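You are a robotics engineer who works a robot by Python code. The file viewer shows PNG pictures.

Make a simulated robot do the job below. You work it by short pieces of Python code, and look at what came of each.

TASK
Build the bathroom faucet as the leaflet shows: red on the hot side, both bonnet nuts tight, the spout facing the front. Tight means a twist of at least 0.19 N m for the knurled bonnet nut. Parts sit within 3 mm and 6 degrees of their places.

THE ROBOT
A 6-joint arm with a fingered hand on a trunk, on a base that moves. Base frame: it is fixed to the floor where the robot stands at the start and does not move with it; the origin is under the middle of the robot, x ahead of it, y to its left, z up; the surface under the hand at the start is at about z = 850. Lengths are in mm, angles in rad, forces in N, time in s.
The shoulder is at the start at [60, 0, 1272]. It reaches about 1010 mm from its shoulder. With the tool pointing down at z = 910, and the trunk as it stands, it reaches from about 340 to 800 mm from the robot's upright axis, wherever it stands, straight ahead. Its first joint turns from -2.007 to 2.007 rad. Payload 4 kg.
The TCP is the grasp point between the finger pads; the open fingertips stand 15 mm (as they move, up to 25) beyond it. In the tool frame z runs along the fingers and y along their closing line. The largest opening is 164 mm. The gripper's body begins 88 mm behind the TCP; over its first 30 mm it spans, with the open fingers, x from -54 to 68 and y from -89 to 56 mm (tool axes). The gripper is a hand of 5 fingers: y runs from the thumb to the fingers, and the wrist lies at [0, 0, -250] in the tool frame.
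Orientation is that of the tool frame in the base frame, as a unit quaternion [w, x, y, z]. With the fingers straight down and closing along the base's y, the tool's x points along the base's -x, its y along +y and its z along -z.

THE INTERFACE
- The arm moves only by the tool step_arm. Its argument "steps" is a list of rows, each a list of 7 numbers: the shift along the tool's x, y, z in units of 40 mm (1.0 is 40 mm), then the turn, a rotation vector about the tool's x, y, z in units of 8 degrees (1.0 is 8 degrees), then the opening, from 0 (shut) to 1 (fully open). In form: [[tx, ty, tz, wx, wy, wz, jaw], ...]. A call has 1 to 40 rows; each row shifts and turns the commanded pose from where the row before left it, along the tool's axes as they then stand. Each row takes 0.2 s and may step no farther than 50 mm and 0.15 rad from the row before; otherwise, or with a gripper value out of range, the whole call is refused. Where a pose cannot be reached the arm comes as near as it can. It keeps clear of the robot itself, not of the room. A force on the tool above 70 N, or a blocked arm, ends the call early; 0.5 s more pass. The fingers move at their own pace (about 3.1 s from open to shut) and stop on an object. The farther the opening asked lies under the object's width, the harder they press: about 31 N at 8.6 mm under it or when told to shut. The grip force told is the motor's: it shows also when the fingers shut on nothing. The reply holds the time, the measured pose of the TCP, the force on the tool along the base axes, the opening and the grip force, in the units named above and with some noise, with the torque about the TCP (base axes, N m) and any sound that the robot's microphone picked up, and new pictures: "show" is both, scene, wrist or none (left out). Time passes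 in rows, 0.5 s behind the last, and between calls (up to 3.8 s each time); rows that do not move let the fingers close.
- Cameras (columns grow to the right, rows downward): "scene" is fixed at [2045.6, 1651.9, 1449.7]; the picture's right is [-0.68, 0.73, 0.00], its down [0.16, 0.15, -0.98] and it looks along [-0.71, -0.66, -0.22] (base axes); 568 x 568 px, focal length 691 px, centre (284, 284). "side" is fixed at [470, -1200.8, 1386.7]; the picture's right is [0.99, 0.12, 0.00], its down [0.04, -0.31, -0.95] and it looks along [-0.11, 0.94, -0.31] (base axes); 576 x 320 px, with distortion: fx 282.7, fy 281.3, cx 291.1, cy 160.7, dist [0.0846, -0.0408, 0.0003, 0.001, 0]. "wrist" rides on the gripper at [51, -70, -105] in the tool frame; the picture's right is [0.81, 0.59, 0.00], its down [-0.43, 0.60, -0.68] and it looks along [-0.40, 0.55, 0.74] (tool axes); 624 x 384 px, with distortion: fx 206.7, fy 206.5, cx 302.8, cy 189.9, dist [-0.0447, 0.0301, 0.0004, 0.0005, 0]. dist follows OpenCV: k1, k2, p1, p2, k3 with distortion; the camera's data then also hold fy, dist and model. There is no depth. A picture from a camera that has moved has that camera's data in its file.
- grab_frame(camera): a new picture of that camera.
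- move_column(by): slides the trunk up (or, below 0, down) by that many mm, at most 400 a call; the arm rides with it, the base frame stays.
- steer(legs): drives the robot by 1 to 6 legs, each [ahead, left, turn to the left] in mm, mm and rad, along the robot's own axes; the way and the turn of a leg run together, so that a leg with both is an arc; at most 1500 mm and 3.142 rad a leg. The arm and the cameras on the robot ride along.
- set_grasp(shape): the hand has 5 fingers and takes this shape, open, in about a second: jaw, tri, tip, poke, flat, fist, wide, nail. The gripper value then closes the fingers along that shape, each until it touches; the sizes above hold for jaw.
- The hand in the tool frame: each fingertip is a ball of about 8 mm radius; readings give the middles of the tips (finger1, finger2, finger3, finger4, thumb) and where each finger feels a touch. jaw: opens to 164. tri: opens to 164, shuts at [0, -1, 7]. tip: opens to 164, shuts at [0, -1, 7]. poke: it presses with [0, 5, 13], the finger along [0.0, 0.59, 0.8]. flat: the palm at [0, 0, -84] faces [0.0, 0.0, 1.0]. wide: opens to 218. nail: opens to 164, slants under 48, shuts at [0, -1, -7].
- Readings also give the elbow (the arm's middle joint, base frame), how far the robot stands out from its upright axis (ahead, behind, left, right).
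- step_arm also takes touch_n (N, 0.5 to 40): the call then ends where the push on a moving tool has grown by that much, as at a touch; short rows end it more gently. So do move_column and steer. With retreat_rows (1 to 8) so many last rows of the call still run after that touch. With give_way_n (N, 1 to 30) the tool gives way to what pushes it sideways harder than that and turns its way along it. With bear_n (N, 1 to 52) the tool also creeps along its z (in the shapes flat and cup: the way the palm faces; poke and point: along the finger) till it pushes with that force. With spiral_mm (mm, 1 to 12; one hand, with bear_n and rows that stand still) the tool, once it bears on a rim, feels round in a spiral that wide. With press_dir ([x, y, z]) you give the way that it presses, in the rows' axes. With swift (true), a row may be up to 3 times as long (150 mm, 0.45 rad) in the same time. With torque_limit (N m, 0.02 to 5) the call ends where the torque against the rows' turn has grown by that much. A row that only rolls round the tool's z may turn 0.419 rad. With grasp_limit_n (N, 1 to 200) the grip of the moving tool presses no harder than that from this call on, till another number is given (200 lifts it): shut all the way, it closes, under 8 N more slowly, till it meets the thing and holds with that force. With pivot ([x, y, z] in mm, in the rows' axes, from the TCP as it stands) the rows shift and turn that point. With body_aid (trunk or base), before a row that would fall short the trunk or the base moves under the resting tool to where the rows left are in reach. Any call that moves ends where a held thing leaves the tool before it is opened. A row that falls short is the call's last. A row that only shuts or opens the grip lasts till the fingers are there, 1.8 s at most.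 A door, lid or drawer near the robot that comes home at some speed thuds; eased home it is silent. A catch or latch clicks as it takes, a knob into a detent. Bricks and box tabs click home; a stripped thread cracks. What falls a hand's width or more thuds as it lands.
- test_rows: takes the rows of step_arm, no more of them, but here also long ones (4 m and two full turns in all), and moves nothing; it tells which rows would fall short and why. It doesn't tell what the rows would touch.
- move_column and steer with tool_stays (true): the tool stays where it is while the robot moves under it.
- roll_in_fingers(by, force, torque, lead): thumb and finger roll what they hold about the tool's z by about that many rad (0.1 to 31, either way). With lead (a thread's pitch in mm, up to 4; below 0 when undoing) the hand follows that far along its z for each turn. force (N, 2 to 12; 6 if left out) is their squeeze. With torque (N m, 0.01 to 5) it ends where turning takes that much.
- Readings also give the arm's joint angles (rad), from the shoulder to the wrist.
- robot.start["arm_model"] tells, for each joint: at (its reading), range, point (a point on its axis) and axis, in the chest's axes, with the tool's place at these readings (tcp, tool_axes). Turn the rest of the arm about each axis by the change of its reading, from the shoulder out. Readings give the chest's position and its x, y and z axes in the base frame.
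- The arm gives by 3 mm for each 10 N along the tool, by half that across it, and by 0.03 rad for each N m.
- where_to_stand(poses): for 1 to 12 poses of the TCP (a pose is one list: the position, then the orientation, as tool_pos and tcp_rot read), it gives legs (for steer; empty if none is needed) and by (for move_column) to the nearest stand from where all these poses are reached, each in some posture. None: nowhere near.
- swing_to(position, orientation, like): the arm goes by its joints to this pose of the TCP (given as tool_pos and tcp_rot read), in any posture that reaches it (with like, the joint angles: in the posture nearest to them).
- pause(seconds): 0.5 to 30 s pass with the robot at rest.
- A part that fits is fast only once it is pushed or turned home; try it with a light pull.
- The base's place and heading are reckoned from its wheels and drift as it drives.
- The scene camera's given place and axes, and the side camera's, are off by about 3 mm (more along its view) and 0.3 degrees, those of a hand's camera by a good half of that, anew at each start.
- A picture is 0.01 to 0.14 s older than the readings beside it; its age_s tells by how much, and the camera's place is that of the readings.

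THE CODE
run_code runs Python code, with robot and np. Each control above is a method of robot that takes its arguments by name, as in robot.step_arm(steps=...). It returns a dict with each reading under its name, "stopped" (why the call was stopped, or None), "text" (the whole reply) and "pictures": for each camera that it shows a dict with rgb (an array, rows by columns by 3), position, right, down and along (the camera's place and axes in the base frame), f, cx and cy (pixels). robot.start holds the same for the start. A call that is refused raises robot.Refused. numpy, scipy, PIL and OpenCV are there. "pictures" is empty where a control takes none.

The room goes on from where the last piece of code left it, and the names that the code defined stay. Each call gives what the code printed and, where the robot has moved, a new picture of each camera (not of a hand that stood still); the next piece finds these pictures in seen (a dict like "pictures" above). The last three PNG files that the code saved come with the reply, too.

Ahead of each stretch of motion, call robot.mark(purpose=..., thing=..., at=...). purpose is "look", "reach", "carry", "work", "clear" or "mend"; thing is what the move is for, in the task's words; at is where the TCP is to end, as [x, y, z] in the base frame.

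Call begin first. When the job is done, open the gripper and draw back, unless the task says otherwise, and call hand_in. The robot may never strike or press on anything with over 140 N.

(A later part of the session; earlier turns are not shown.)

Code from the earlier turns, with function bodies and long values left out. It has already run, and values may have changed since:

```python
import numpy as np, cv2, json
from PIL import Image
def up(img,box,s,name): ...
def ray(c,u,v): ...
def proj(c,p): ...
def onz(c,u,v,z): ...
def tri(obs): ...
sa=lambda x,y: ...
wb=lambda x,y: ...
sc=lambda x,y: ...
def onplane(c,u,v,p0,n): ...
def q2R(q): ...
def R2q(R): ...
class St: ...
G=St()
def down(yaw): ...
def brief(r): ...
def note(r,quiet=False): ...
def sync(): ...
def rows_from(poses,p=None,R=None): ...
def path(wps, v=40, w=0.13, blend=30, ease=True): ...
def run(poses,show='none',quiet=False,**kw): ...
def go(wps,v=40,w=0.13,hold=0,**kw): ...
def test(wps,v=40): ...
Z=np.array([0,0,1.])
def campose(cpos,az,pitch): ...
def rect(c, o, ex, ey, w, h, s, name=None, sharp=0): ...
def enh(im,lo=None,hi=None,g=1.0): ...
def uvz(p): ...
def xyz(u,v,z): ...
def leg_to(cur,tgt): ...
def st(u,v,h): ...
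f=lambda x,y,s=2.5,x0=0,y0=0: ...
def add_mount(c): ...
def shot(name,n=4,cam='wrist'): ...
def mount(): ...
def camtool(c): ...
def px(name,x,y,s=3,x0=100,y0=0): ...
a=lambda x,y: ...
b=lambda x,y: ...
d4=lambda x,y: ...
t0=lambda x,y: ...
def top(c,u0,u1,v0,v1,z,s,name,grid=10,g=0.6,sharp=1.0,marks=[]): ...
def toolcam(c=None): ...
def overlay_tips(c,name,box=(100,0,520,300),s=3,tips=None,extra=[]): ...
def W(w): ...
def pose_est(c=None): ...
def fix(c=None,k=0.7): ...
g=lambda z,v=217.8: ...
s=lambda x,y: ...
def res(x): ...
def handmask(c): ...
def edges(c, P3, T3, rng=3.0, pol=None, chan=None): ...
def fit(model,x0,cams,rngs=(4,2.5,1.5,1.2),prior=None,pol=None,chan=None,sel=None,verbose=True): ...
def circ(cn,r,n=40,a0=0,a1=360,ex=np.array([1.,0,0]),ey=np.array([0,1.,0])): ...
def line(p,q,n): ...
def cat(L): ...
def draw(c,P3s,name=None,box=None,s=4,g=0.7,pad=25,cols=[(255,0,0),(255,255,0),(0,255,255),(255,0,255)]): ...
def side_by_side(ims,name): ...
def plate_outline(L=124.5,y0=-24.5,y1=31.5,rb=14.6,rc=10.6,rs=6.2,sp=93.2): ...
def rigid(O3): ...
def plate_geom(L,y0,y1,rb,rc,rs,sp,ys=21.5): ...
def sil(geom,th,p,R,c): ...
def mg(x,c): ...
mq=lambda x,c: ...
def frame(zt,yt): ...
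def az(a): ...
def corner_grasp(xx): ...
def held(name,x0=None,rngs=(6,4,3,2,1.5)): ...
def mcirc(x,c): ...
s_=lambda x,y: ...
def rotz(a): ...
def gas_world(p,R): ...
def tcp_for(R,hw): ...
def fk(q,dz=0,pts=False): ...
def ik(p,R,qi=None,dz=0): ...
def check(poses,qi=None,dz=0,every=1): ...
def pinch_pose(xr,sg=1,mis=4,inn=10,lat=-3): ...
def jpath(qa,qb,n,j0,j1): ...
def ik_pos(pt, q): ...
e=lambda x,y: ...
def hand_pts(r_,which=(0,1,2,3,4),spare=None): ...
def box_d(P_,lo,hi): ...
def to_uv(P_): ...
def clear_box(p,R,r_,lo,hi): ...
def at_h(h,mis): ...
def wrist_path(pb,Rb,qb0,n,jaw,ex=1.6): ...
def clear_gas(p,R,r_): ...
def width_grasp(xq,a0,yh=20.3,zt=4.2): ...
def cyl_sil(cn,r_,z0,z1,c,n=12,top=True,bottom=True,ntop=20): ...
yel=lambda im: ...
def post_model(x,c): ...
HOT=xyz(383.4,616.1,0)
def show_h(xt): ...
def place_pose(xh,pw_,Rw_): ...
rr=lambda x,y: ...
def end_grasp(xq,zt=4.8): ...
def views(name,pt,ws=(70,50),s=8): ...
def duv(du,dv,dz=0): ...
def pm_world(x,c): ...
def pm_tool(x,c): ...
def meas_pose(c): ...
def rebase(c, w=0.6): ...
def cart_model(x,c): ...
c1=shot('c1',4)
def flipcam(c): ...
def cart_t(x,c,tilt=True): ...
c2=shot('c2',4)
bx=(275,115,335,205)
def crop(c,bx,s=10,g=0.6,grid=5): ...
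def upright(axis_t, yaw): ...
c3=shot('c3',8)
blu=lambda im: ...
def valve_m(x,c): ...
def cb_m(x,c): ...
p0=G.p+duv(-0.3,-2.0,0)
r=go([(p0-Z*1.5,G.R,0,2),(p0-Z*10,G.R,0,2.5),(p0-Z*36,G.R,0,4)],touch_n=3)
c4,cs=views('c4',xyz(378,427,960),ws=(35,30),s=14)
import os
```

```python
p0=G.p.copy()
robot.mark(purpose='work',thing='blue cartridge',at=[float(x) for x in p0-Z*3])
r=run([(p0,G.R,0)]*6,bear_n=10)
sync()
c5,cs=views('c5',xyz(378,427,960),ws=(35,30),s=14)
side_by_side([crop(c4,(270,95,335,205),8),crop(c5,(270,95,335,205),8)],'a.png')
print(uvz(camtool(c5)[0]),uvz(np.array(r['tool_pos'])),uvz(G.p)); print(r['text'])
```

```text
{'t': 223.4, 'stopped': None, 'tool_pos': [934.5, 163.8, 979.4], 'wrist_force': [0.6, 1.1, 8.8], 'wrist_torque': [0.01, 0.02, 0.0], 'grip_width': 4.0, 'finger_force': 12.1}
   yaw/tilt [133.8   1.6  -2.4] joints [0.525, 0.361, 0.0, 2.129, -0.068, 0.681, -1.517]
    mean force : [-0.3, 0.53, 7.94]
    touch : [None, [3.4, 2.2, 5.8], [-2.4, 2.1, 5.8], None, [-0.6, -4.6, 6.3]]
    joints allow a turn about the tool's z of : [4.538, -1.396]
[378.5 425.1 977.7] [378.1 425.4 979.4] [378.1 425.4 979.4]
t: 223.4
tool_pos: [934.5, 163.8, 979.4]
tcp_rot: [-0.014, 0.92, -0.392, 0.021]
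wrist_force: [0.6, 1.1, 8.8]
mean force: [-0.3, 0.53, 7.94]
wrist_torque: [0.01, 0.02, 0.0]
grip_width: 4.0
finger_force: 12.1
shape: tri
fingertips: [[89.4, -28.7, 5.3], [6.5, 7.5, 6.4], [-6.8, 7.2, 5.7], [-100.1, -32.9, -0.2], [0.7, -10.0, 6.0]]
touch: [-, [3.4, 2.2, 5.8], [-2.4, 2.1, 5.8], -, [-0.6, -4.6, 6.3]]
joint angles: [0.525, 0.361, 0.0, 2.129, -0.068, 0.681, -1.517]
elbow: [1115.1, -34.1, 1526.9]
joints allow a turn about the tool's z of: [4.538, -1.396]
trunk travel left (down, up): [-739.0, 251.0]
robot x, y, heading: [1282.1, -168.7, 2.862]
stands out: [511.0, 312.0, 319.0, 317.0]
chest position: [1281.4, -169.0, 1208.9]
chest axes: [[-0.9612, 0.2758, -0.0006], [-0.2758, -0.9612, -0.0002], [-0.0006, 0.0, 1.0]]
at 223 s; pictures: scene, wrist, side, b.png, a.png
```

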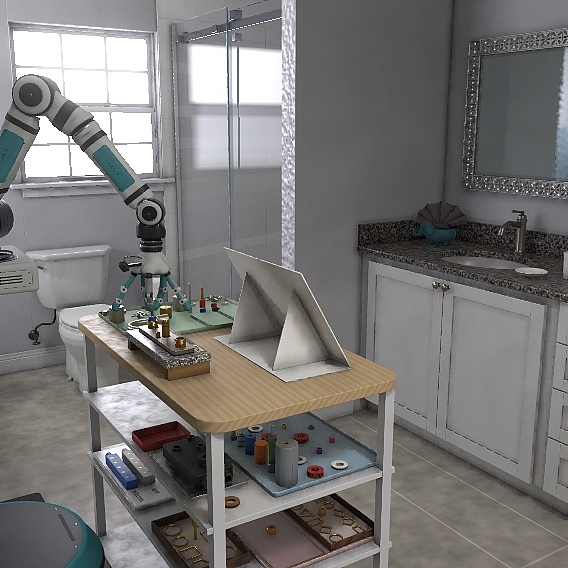

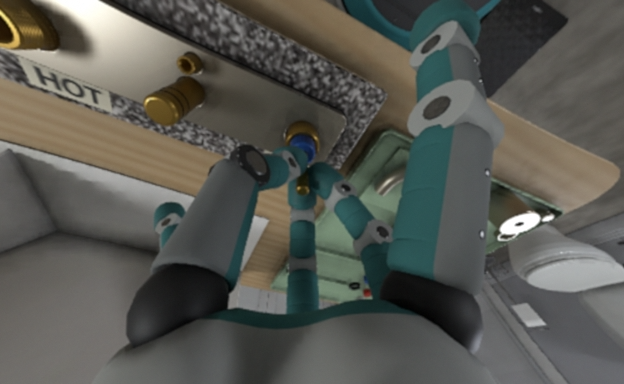

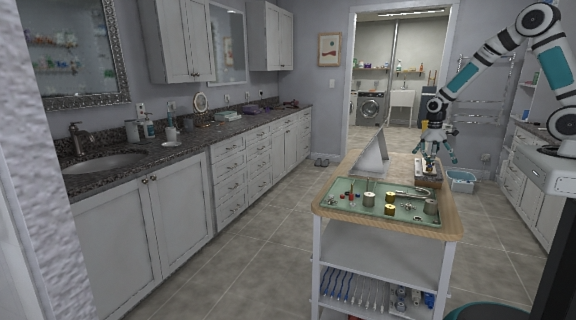

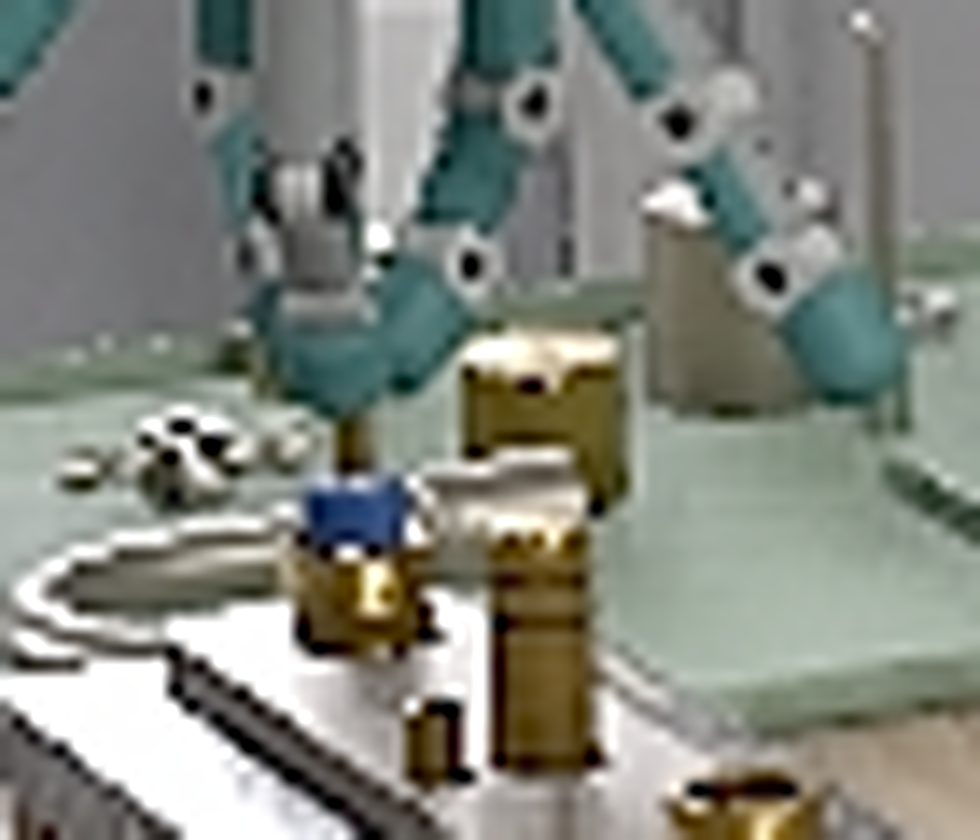

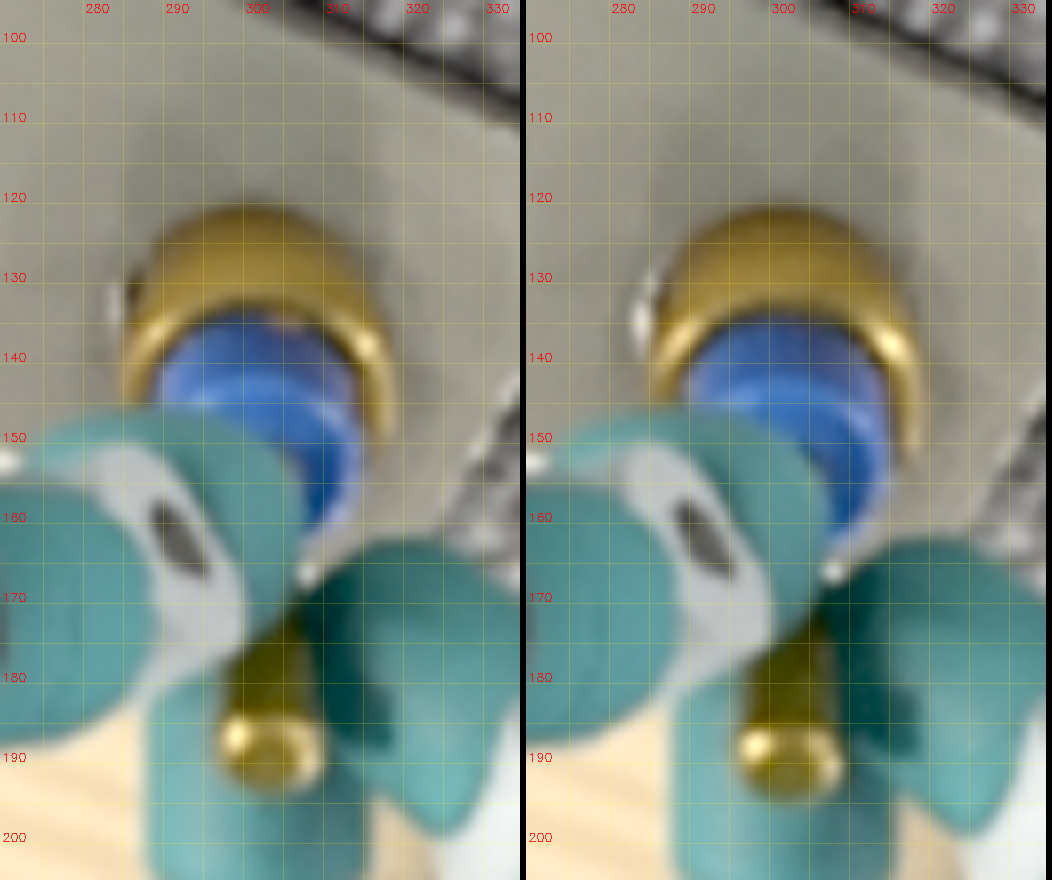

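```python
p0=G.p.copy()-Z*2.5;G.p=p0.copy()
robot.mark(purpose='clear',thing='blue cartridge',at=[float(x) for x in p0+Z*35])
r=run([(p0+Z*2.5,G.R,W(24))],grasp_limit_n=200)
Rc=down(134)
robot.mark(purpose='reach',thing='red cartridge',at=[float(x) for x in xyz(68.8,101.6,917)])
wps=[(p0+Z*36,G.R,W(26),18),(xyz(340,385,1018),Rc,W(26),35),(xyz(95,128,992),Rc,W(26),42),(xyz(70,103,975),Rc,W(26),25),(xyz(68.8,101.6,955),Rc,W(26),15)]
ps=path(wps);print(robot.test_rows(steps=rows_from(ps))['text'][:200])
r=run(ps)
c=shot('d0',4)
f_=flipcam(c);zt=0.5*(camtool(c)[0][2]+r['tool_pos'][2])
q=proj(c,xyz(68.8,101.6,890));print(q)
Image.fromarray(crop(c,(265,95,345,185),9)).save('a.png')
print(uvz(camtool(c)[0]),uvz(np.array(r['tool_pos'])),uvz(G.p))
```

```text
{'t': 224.1, 'stopped': None, 'tool_pos': [934.8, 162.9, 979.8], 'wrist_force': [0.2, -0.4, 0.7], 'wrist_torque': [-0.05, 0.04, 0.02], 'grip_width': 5.9, 'finger_force': 0.1}
   yaw/tilt [133.9   1.7  -2.5] joints [0.527, 0.358, 0.0, 2.131, -0.066, 0.681, -1.518]
    touch : [None, [2.4, 1.5, 5.6], [-2.5, 2.3, 7.7], None, [-1.6, -5.6, 5.7]]
    joints allow a turn about the tool's z of : [4.538, -1.396]
every row is in reach
fingertips at the last pose, as now bent (base frame): [[645.0, -121.0, 952.0], [554.0, -89.0, 947.0], [539.0, -76.0, 947.0], [508.0, 24.0, 955.0], [568.0, -61.0, 947.0]]
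{'t': 228.7, 'stopped': None, 'tool_pos': [555.0, -73.8, 952.1], 'wrist_force': [0.7, -0.2, -0.3], 'wrist_torque': [-0.02, 0.03, 0.01], 'grip_width': 27.3, 'finger_force': 0.1}
   yaw/tilt [134.1   0.4  -0.3] joints [-0.159, 0.949, 0.0, 1.176, 0.003, 1.021, -0.892]
    joints allow a turn about the tool's z of : [3.84, -2.094]
[299.89790856 135.40411004]
[ 70.6 100.8 951.9] [ 69.1 101.4 952.1] [ 68.8 101.6 955. ]
at 229 s; pictures: scene, wrist, side, a.png
```

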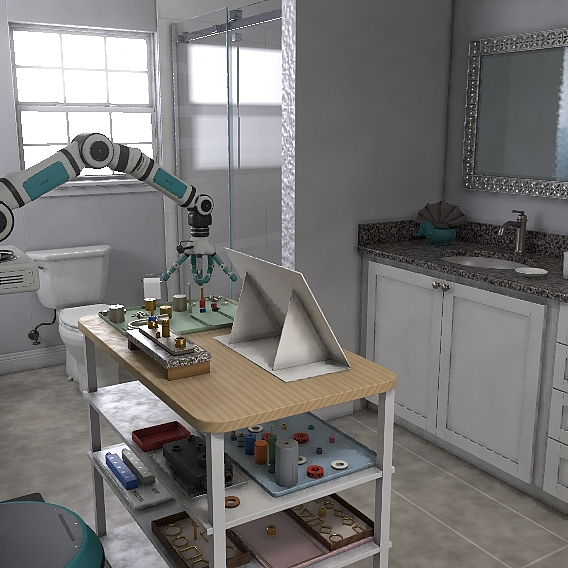

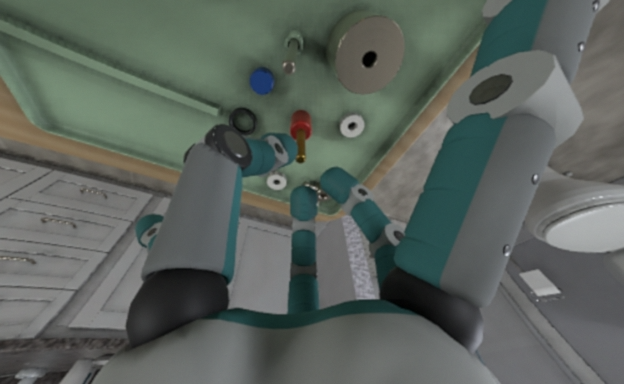

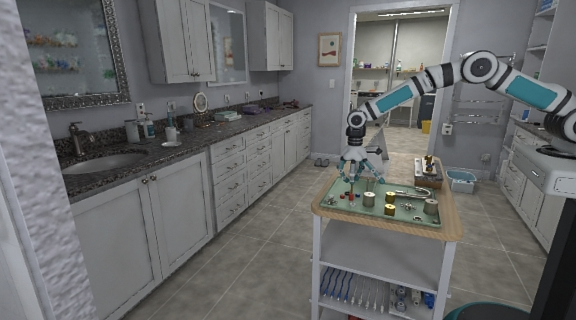

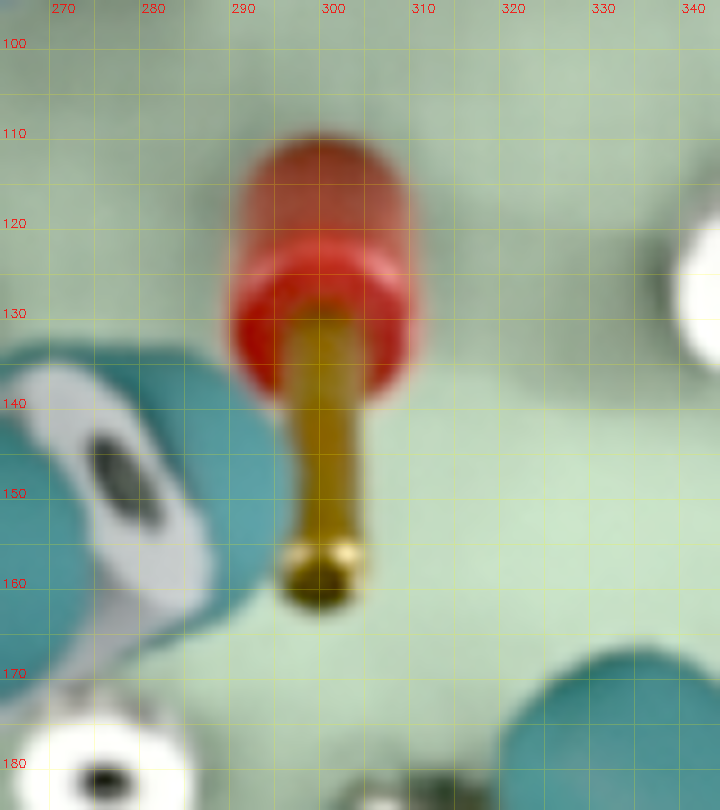

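```python
rebase(c,0.5);zt=G.p[2]
xt=fit(cart_t,[0,0,853-zt,10.2,3.6],[f_],rngs=(2.5,1.5,1.2),prior=lambda x:np.array([(x[2]-853+zt)*3]));print(xt.round(2))
draw(f_,[cart_t(xt,f_)[0]],'b.png',s=8,pad=15)
F3=np.array([1,-1,-1.])
pw=G.p+G.R.apply(np.array([xt[0],xt[1],xt[2]+45])*F3);print(uvz(pw))
```

```text
fit n [60] rms px 0.3
[ -2.48  -1.08 -99.01   9.31   3.66]
[ 67.6 101.5 897.9]
at 229 s; pictures: b.png
```

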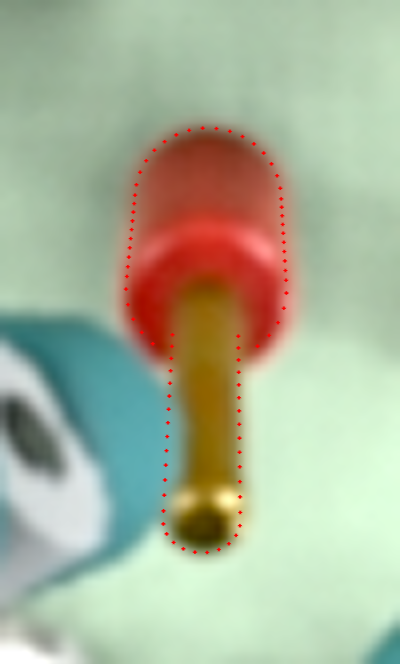

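```python
tgt=xyz(68.0,101.4,917)
robot.mark(purpose='reach',thing='red cartridge',at=[float(x) for x in tgt])
r=go([(tgt+Z*22,Rc,W(24),10),(tgt,Rc,W(22),10)])
c1r=shot('d1',4);f_=flipcam(c1r);zt=0.5*(camtool(c1r)[0][2]+r['tool_pos'][2])
xt=fit(cart_t,[0,0,853-zt,10.2,3.6],[f_],rngs=(2.5,1.5,1.2),prior=lambda x:np.array([(x[2]-853+zt)*3]));print(xt.round(2))
side_by_side([crop(c1,bx),crop(c1r,bx)],'a.png')
```

```text
{'t': 230.2, 'stopped': None, 'tool_pos': [554.5, -72.6, 918.5], 'wrist_force': [-0.1, 0.6, 0.3], 'wrist_torque': [0.02, 0.02, -0.03], 'grip_width': 21.6, 'finger_force': 0.0}
   yaw/tilt [134.1  -0.    0.3] joints [-0.159, 1.0, 0.0, 1.175, 0.003, 0.96, -0.892]
    joints allow a turn about the tool's z of : [3.84, -2.094]
fit n [51] rms px 0.26
[ -0.16  -0.11 -65.63   9.31   3.7 ]
at 230 s; pictures: scene, wrist, side, a.png
```

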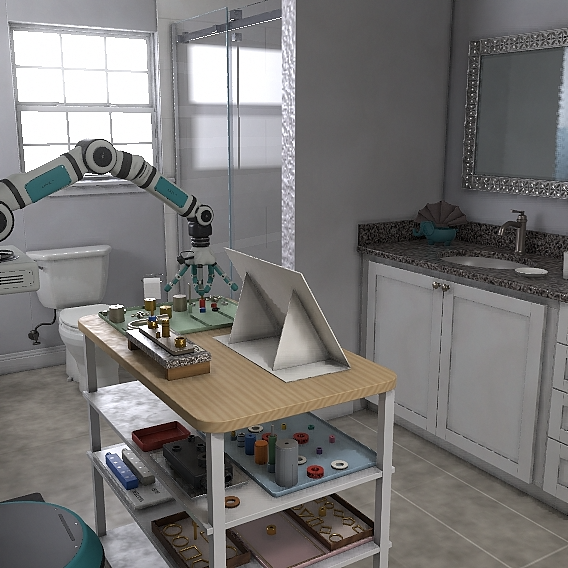

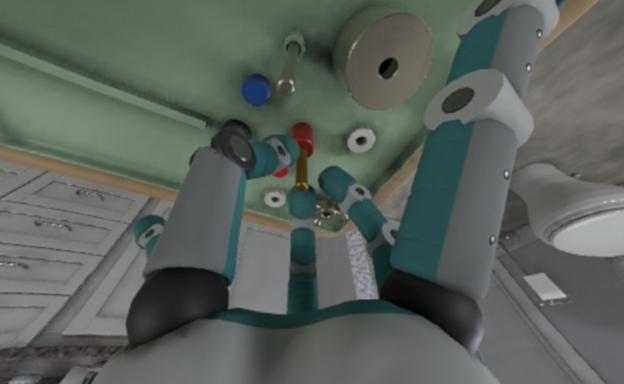

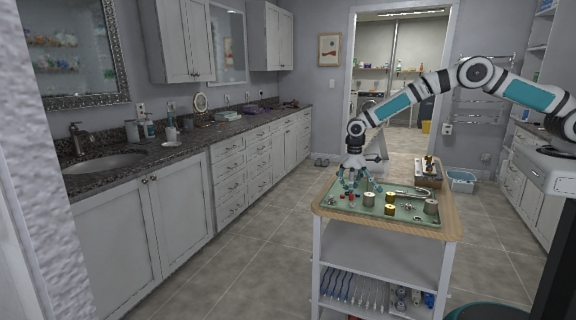

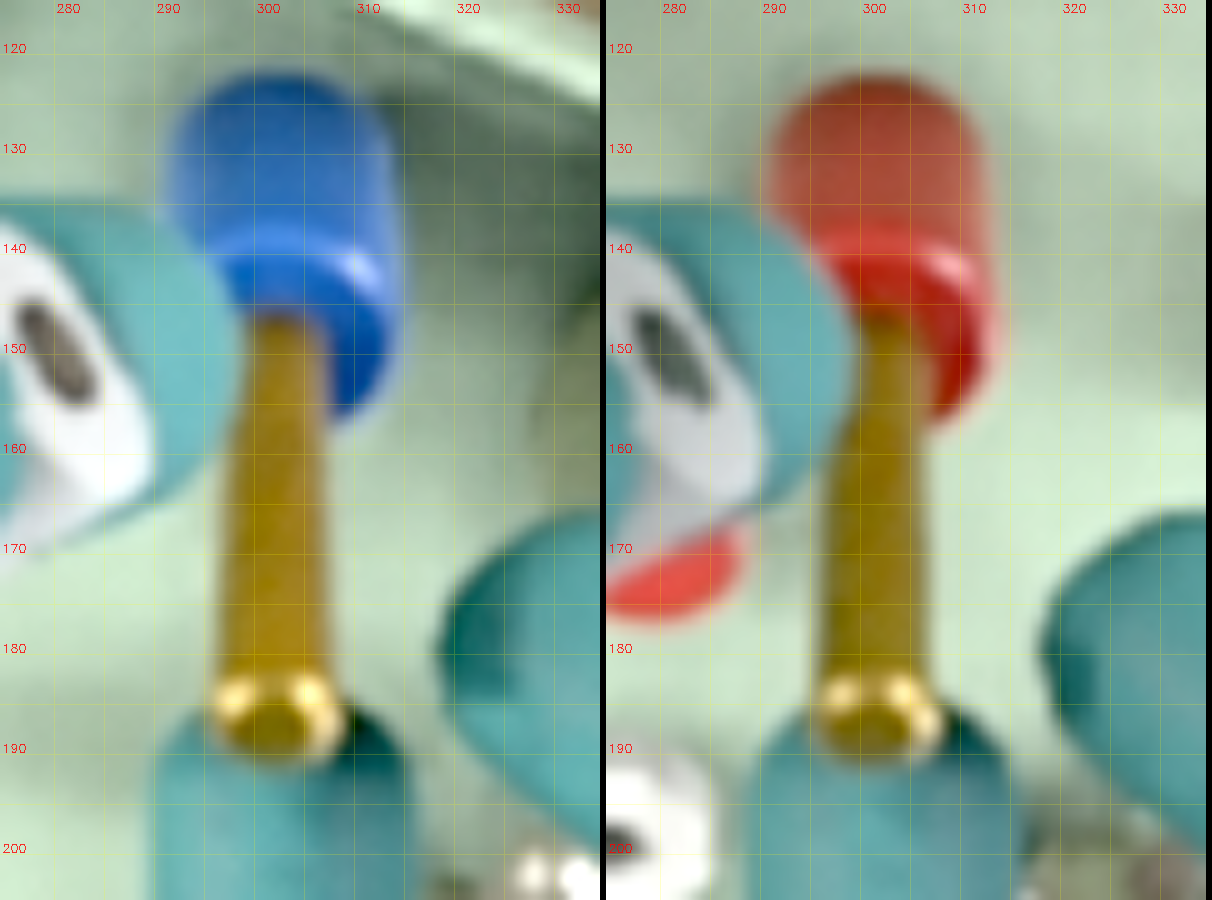

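```python
rebase(c1r,0.5)
p0=G.p.copy()
r=run([(p0,G.R,0)]*3,grasp_limit_n=12)
robot.mark(purpose='carry',thing='red cartridge',at=[float(x) for x in HOT+Z*980])
r=go([(p0+Z*62,G.R,0,18)])
print(r['fingertips'],r.get('touch'))
c2r=shot('d2',4)
side_by_side([crop(c2,bx),crop(c2r,bx)],'a.png')
```

```text
{'t': 231.9, 'stopped': None, 'tool_pos': [554.3, -72.3, 918.0], 'wrist_force': [-0.1, -0.8, 0.4], 'wrist_torque': [0.02, 0.0, 0.0], 'grip_width': 0.0, 'finger_force': 9.2}
   yaw/tilt [134.1  -0.    0.3] joints [-0.159, 1.002, 0.0, 1.173, 0.003, 0.96, -0.892]
    mean force : [-0.04, 0.07, 0.07]
    touch : [None, [3.1, 3.3, 7.4], [-3.0, 3.2, 7.6], None, [-0.8, -4.0, 7.6]]
    joints allow a turn about the tool's z of : [3.84, -2.094]
{'t': 233.4, 'stopped': None, 'tool_pos': [553.8, -73.1, 980.2], 'wrist_force': [0.2, 1.2, 0.0], 'wrist_torque': [0.0, 0.01, 0.0], 'grip_width': 0.1, 'finger_force': 11.7}
   yaw/tilt [ 1.341e+02 -1.000e-01  4.000e-01] joints [-0.159, 0.906, 0.0, 1.18, 0.003, 1.049, -0.892]
    touch : [None, [1.9, 2.4, 7.5], [-3.4, 2.6, 7.0], None, [-0.3, -4.2, 6.8]]
    joints allow a turn about the tool's z of : [3.84, -2.094]
[[94.4, -30.7, 3.7], [5.5, 6.6, 8.1], [-5.5, 8.2, 6.9], [-92.1, -30.4, 2.4], [-0.5, -9.4, 7.4]] [None, [1.9, 2.4, 7.5], [-3.4, 2.6, 7.0], None, [-0.3, -4.2, 6.8]]
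at 233 s; pictures: scene, wrist, side, a.png
```

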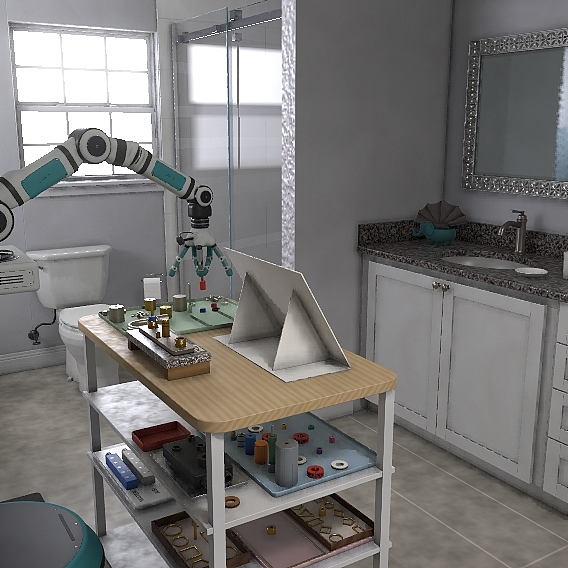

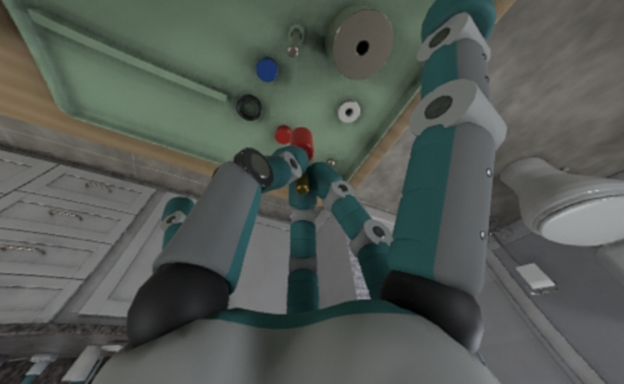

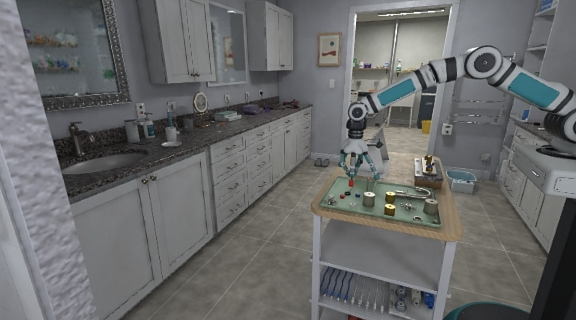

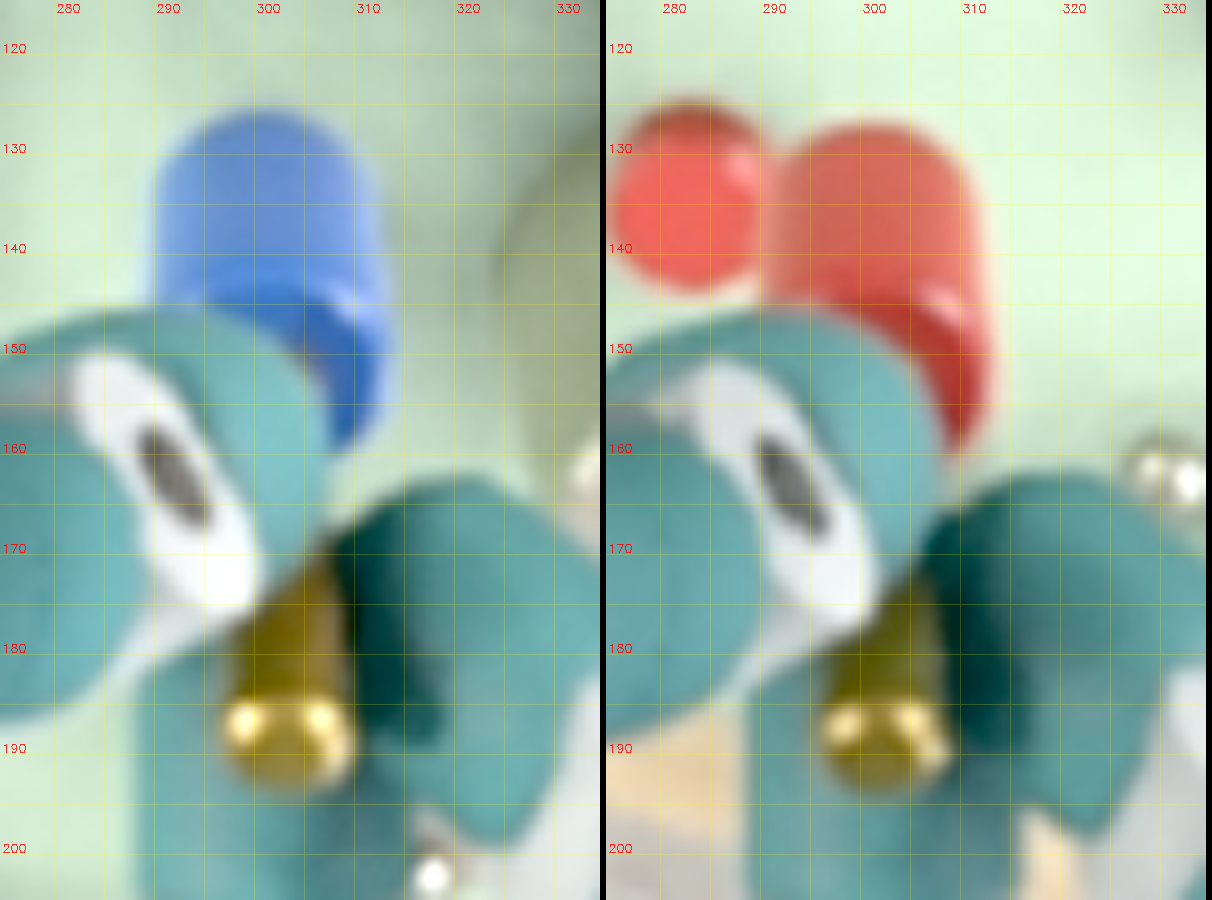

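```python
bot=np.array([-2.3,2.6,62.5]);axt=bot-np.array([-0.7,0.3,7])
Rt=upright(axt,134)
pt=HOT+Z*942-Rt.apply(bot);print(uvz(pt))
wps=[(xyz(100,150,1010),G.R,0,30),(xyz(295,380,1028),Rt,0,45),(xyz(365,585,1020),Rt,0,40),(pt,Rt,0,18)]
ps=path(wps);print(robot.test_rows(steps=rows_from(ps))['text'][:60])
r=run(ps)
c3r,cs=views('d3',xyz(378,616,960),ws=(35,30),s=14)
side_by_side([crop(c3,(270,95,335,205),8),crop(c3r,(270,95,335,205),8)],'a.png')
print(uvz(camtool(c3r)[0]),uvz(np.array(r['tool_pos'])),uvz(G.p))
```

```text
[ 383.8  615.8 1004.6]
every row is in reach
fingertips at the last pose, as now be
{'t': 238.1, 'stopped': None, 'tool_pos': [988.2, 346.1, 1004.4], 'wrist_force': [0.1, 0.5, -0.3], 'wrist_torque': [-0.01, 0.03, 0.01], 'grip_width': 0.9, 'finger_force': 12.1}
   yaw/tilt [134.    1.7  -2.5] joints [0.826, 0.565, 0.0, 1.71, -0.059, 0.88, -1.838]
    touch : [None, [1.2, 2.7, 8.0], [-3.6, 2.6, 6.9], None, [-1.1, -4.9, 6.5]]
    joints allow a turn about the tool's z of : [4.712, -1.047]
[ 384.7  614.  1004.4] [ 385.1  615.3 1004.4] [ 383.8  615.8 1004.6]
at 238 s; pictures: scene, wrist, side, b.png, a.png
```

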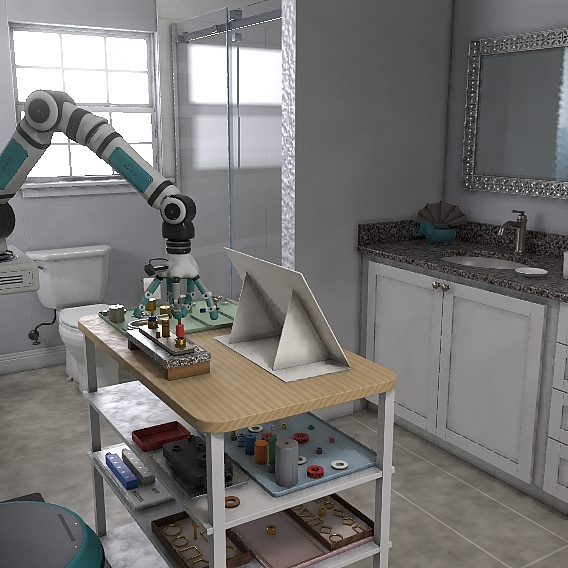

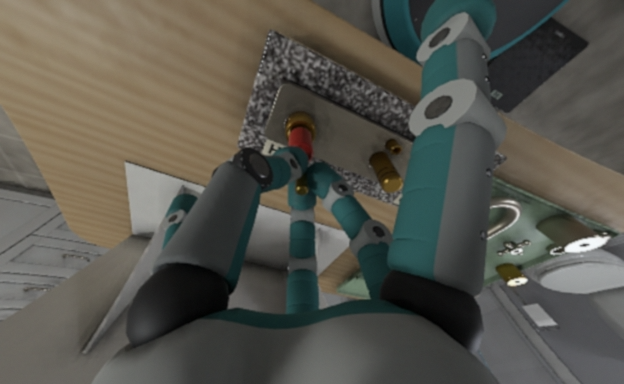

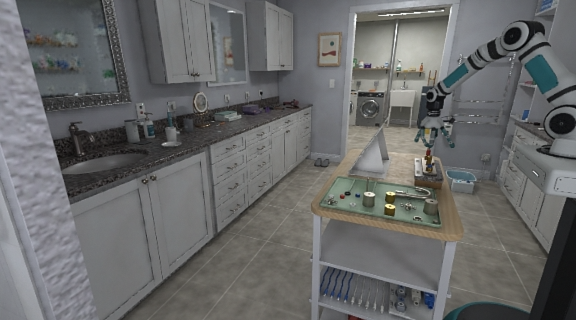

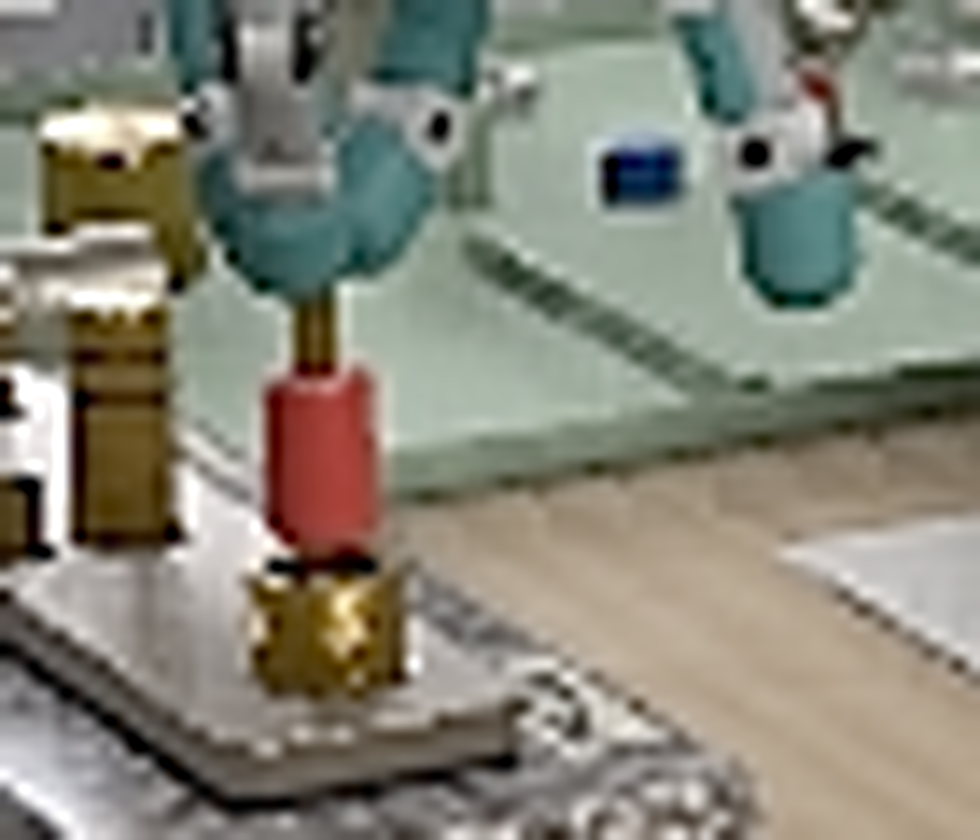

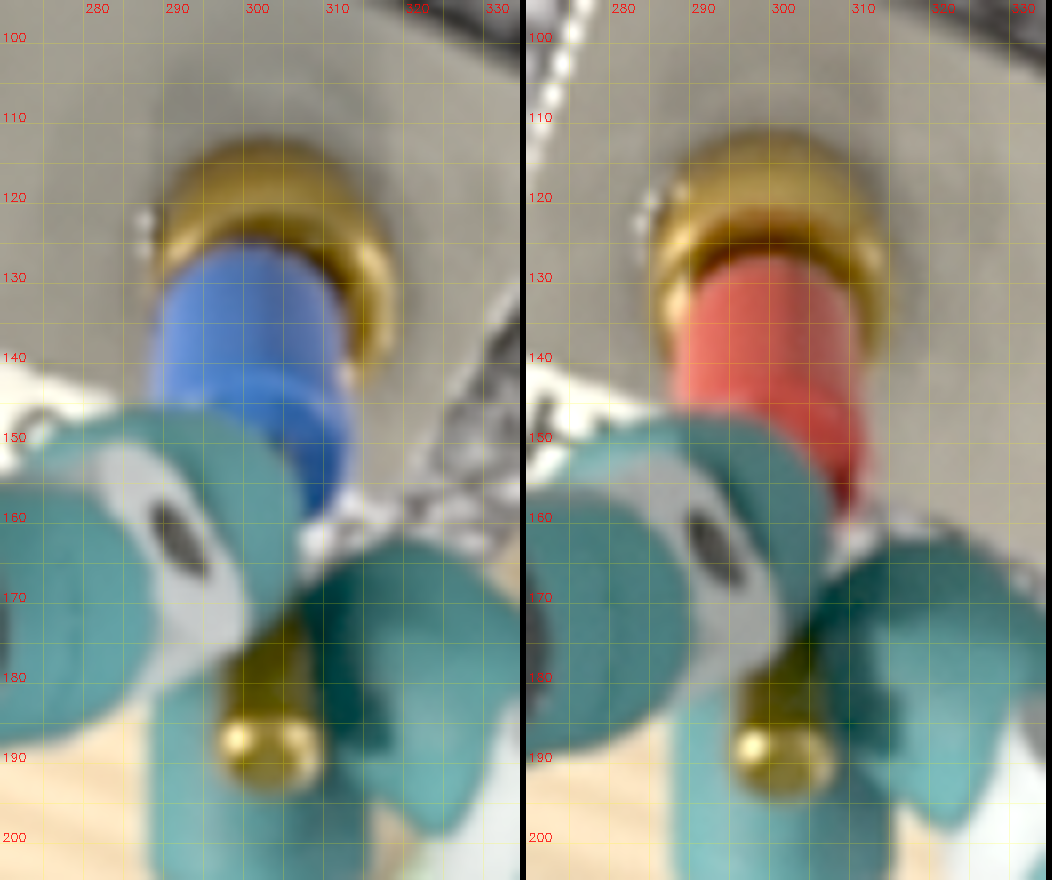

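```python
p0=G.p+duv(0.5,0.3,0)
r=go([(p0-Z*1.5,G.R,0,2),(p0-Z*10,G.R,0,3),(p0-Z*32,G.R,0,5)],touch_n=7)
c4r,cs=views('d4',xyz(378,616,960),ws=(35,30),s=14)
side_by_side([crop(c5,(270,95,335,205),8),crop(c4r,(270,95,335,205),8)],'a.png')
print(uvz(camtool(c4r)[0]),uvz(np.array(r['tool_pos'])),uvz(G.p))
```

```text
{'t': 240.7, 'stopped': "stopped in row 10: the force on the tool changed by as much as was asked; the commanded pose now lies on the row's line, as far along as the tool got", 'tool_pos': [987.3, 346.6, 980.4], 'wrist_force': [-1.1, 0.2, 1.4], 'wrist_torque': [-0.02, 0.01, 0.0], 'grip_width': 1.3, 'finger_force': 12.1}
   yaw/tilt [134.    1.6  -2.3] joints [0.827, 0.609, 0.0, 1.71, -0.061, 0.836, -1.836]
    touch : [None, [0.6, 2.5, 8.8], [-3.9, 2.9, 8.1], None, [-1.3, -3.7, 7.1]]
    joints allow a turn about the tool's z of : [4.712, -1.047]
    stopped in row 10 : the force on the tool changed by as much as was asked; the commanded pose now lies on the row's line, as far along as the tool got
[384.  615.8 980.8] [384.2 615.6 980.4] [384.2 615.6 980.4]
at 241 s; pictures: scene, wrist, side, b.png, a.png
```

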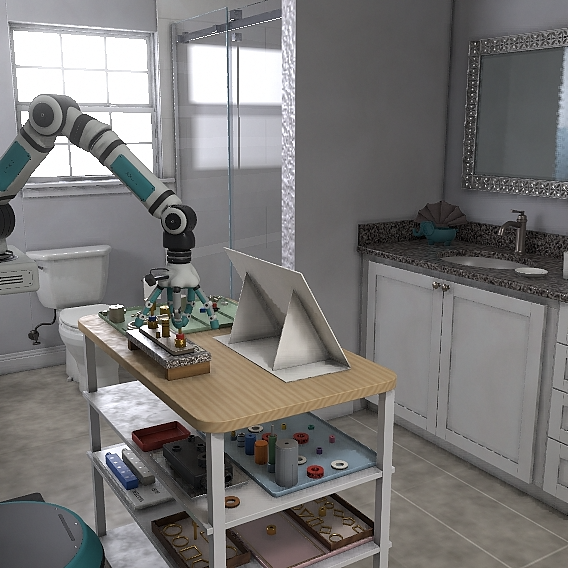

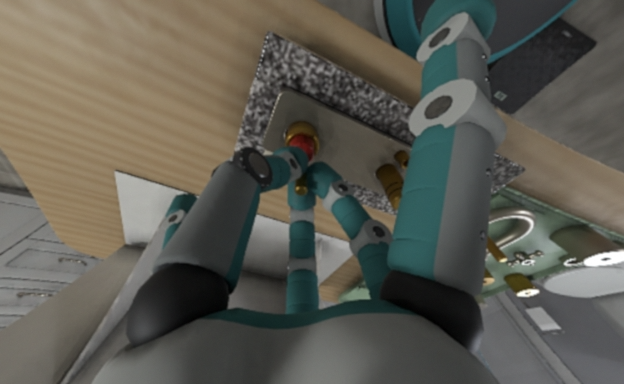

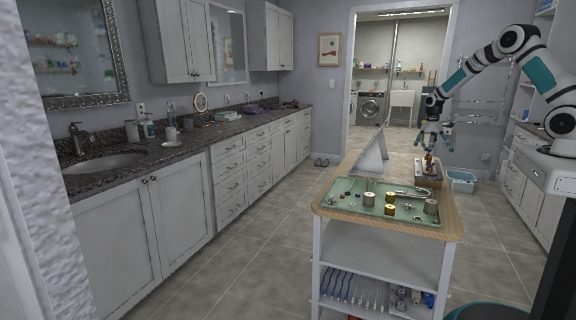

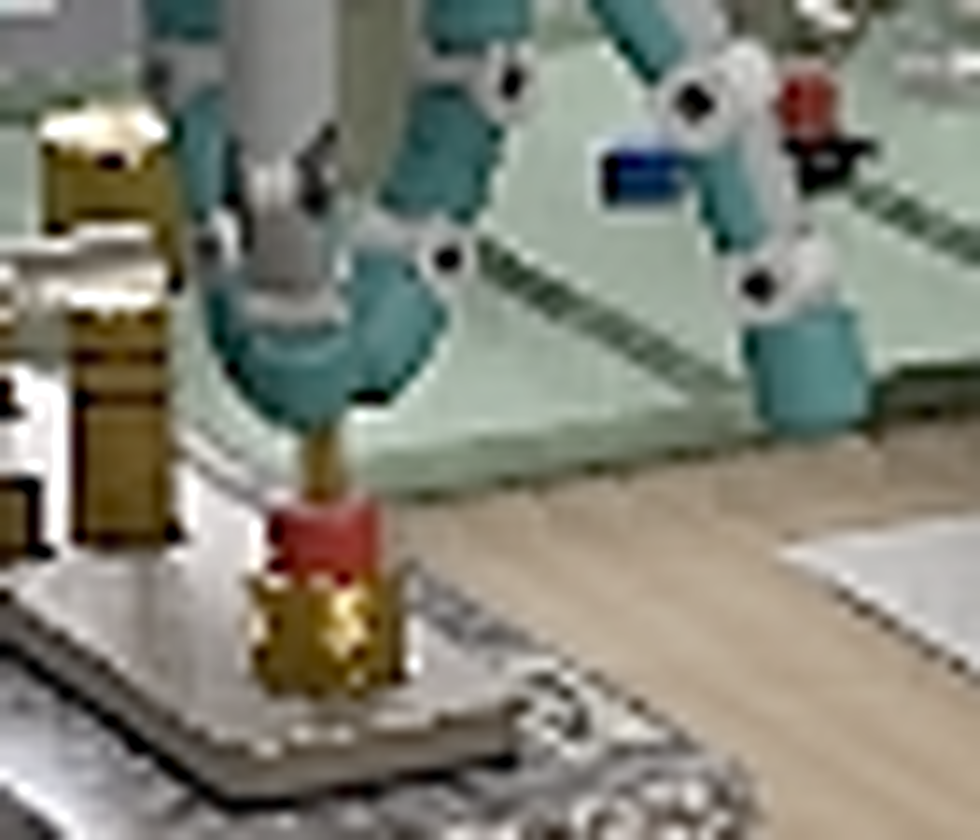

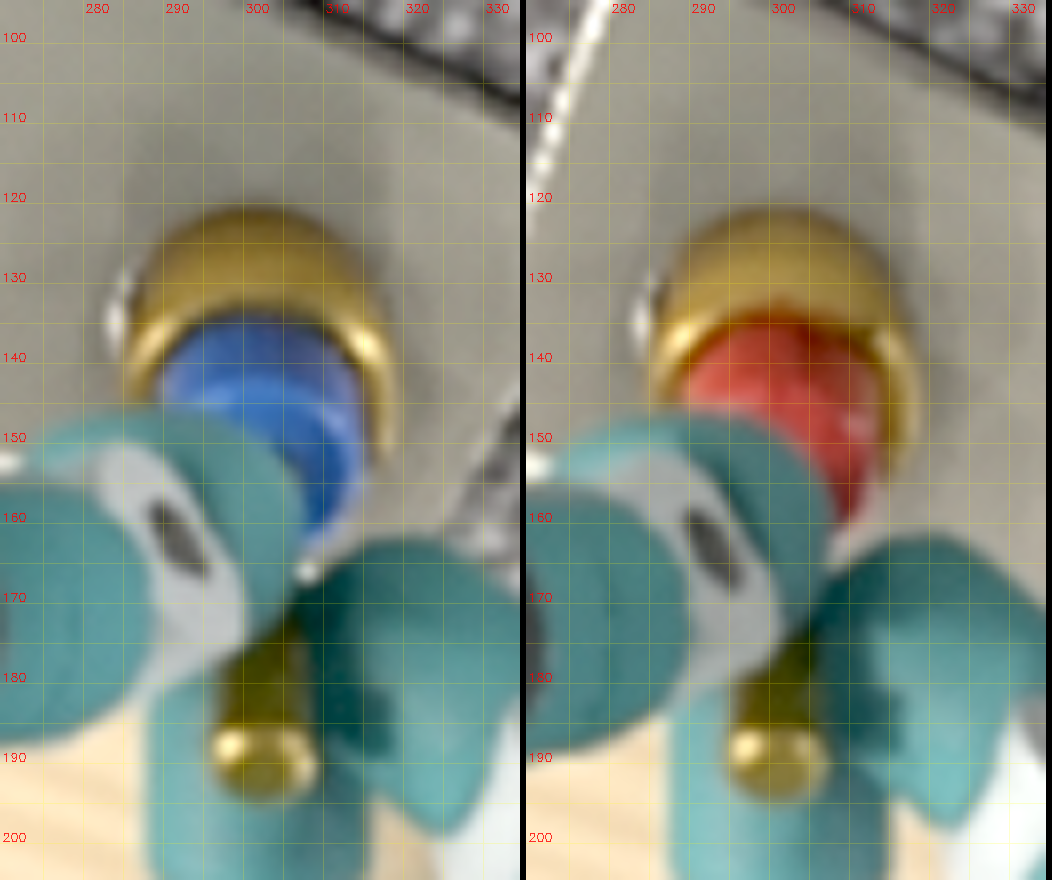

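```python
ims=[]
for nm in ['d0','d1','d2']:
    k=G.pics[nm];row=[]
    for p_ in [(84.4,53.6,860),(-13.2,103.6,860),(47.4,157.8,858),(92.4,150,865)]:
        q=proj(k,xyz(*p_));b_=(int(q[0]-22),int(q[1]-22),int(q[0]+22),int(q[1]+22))
        row.append(crop(k,b_,7,g=0.9))
    ims.append(np.concatenate(row,1))
Image.fromarray(np.concatenate(ims,0)).save('a.png')
```

```text
at 241 s; pictures: a.png
```

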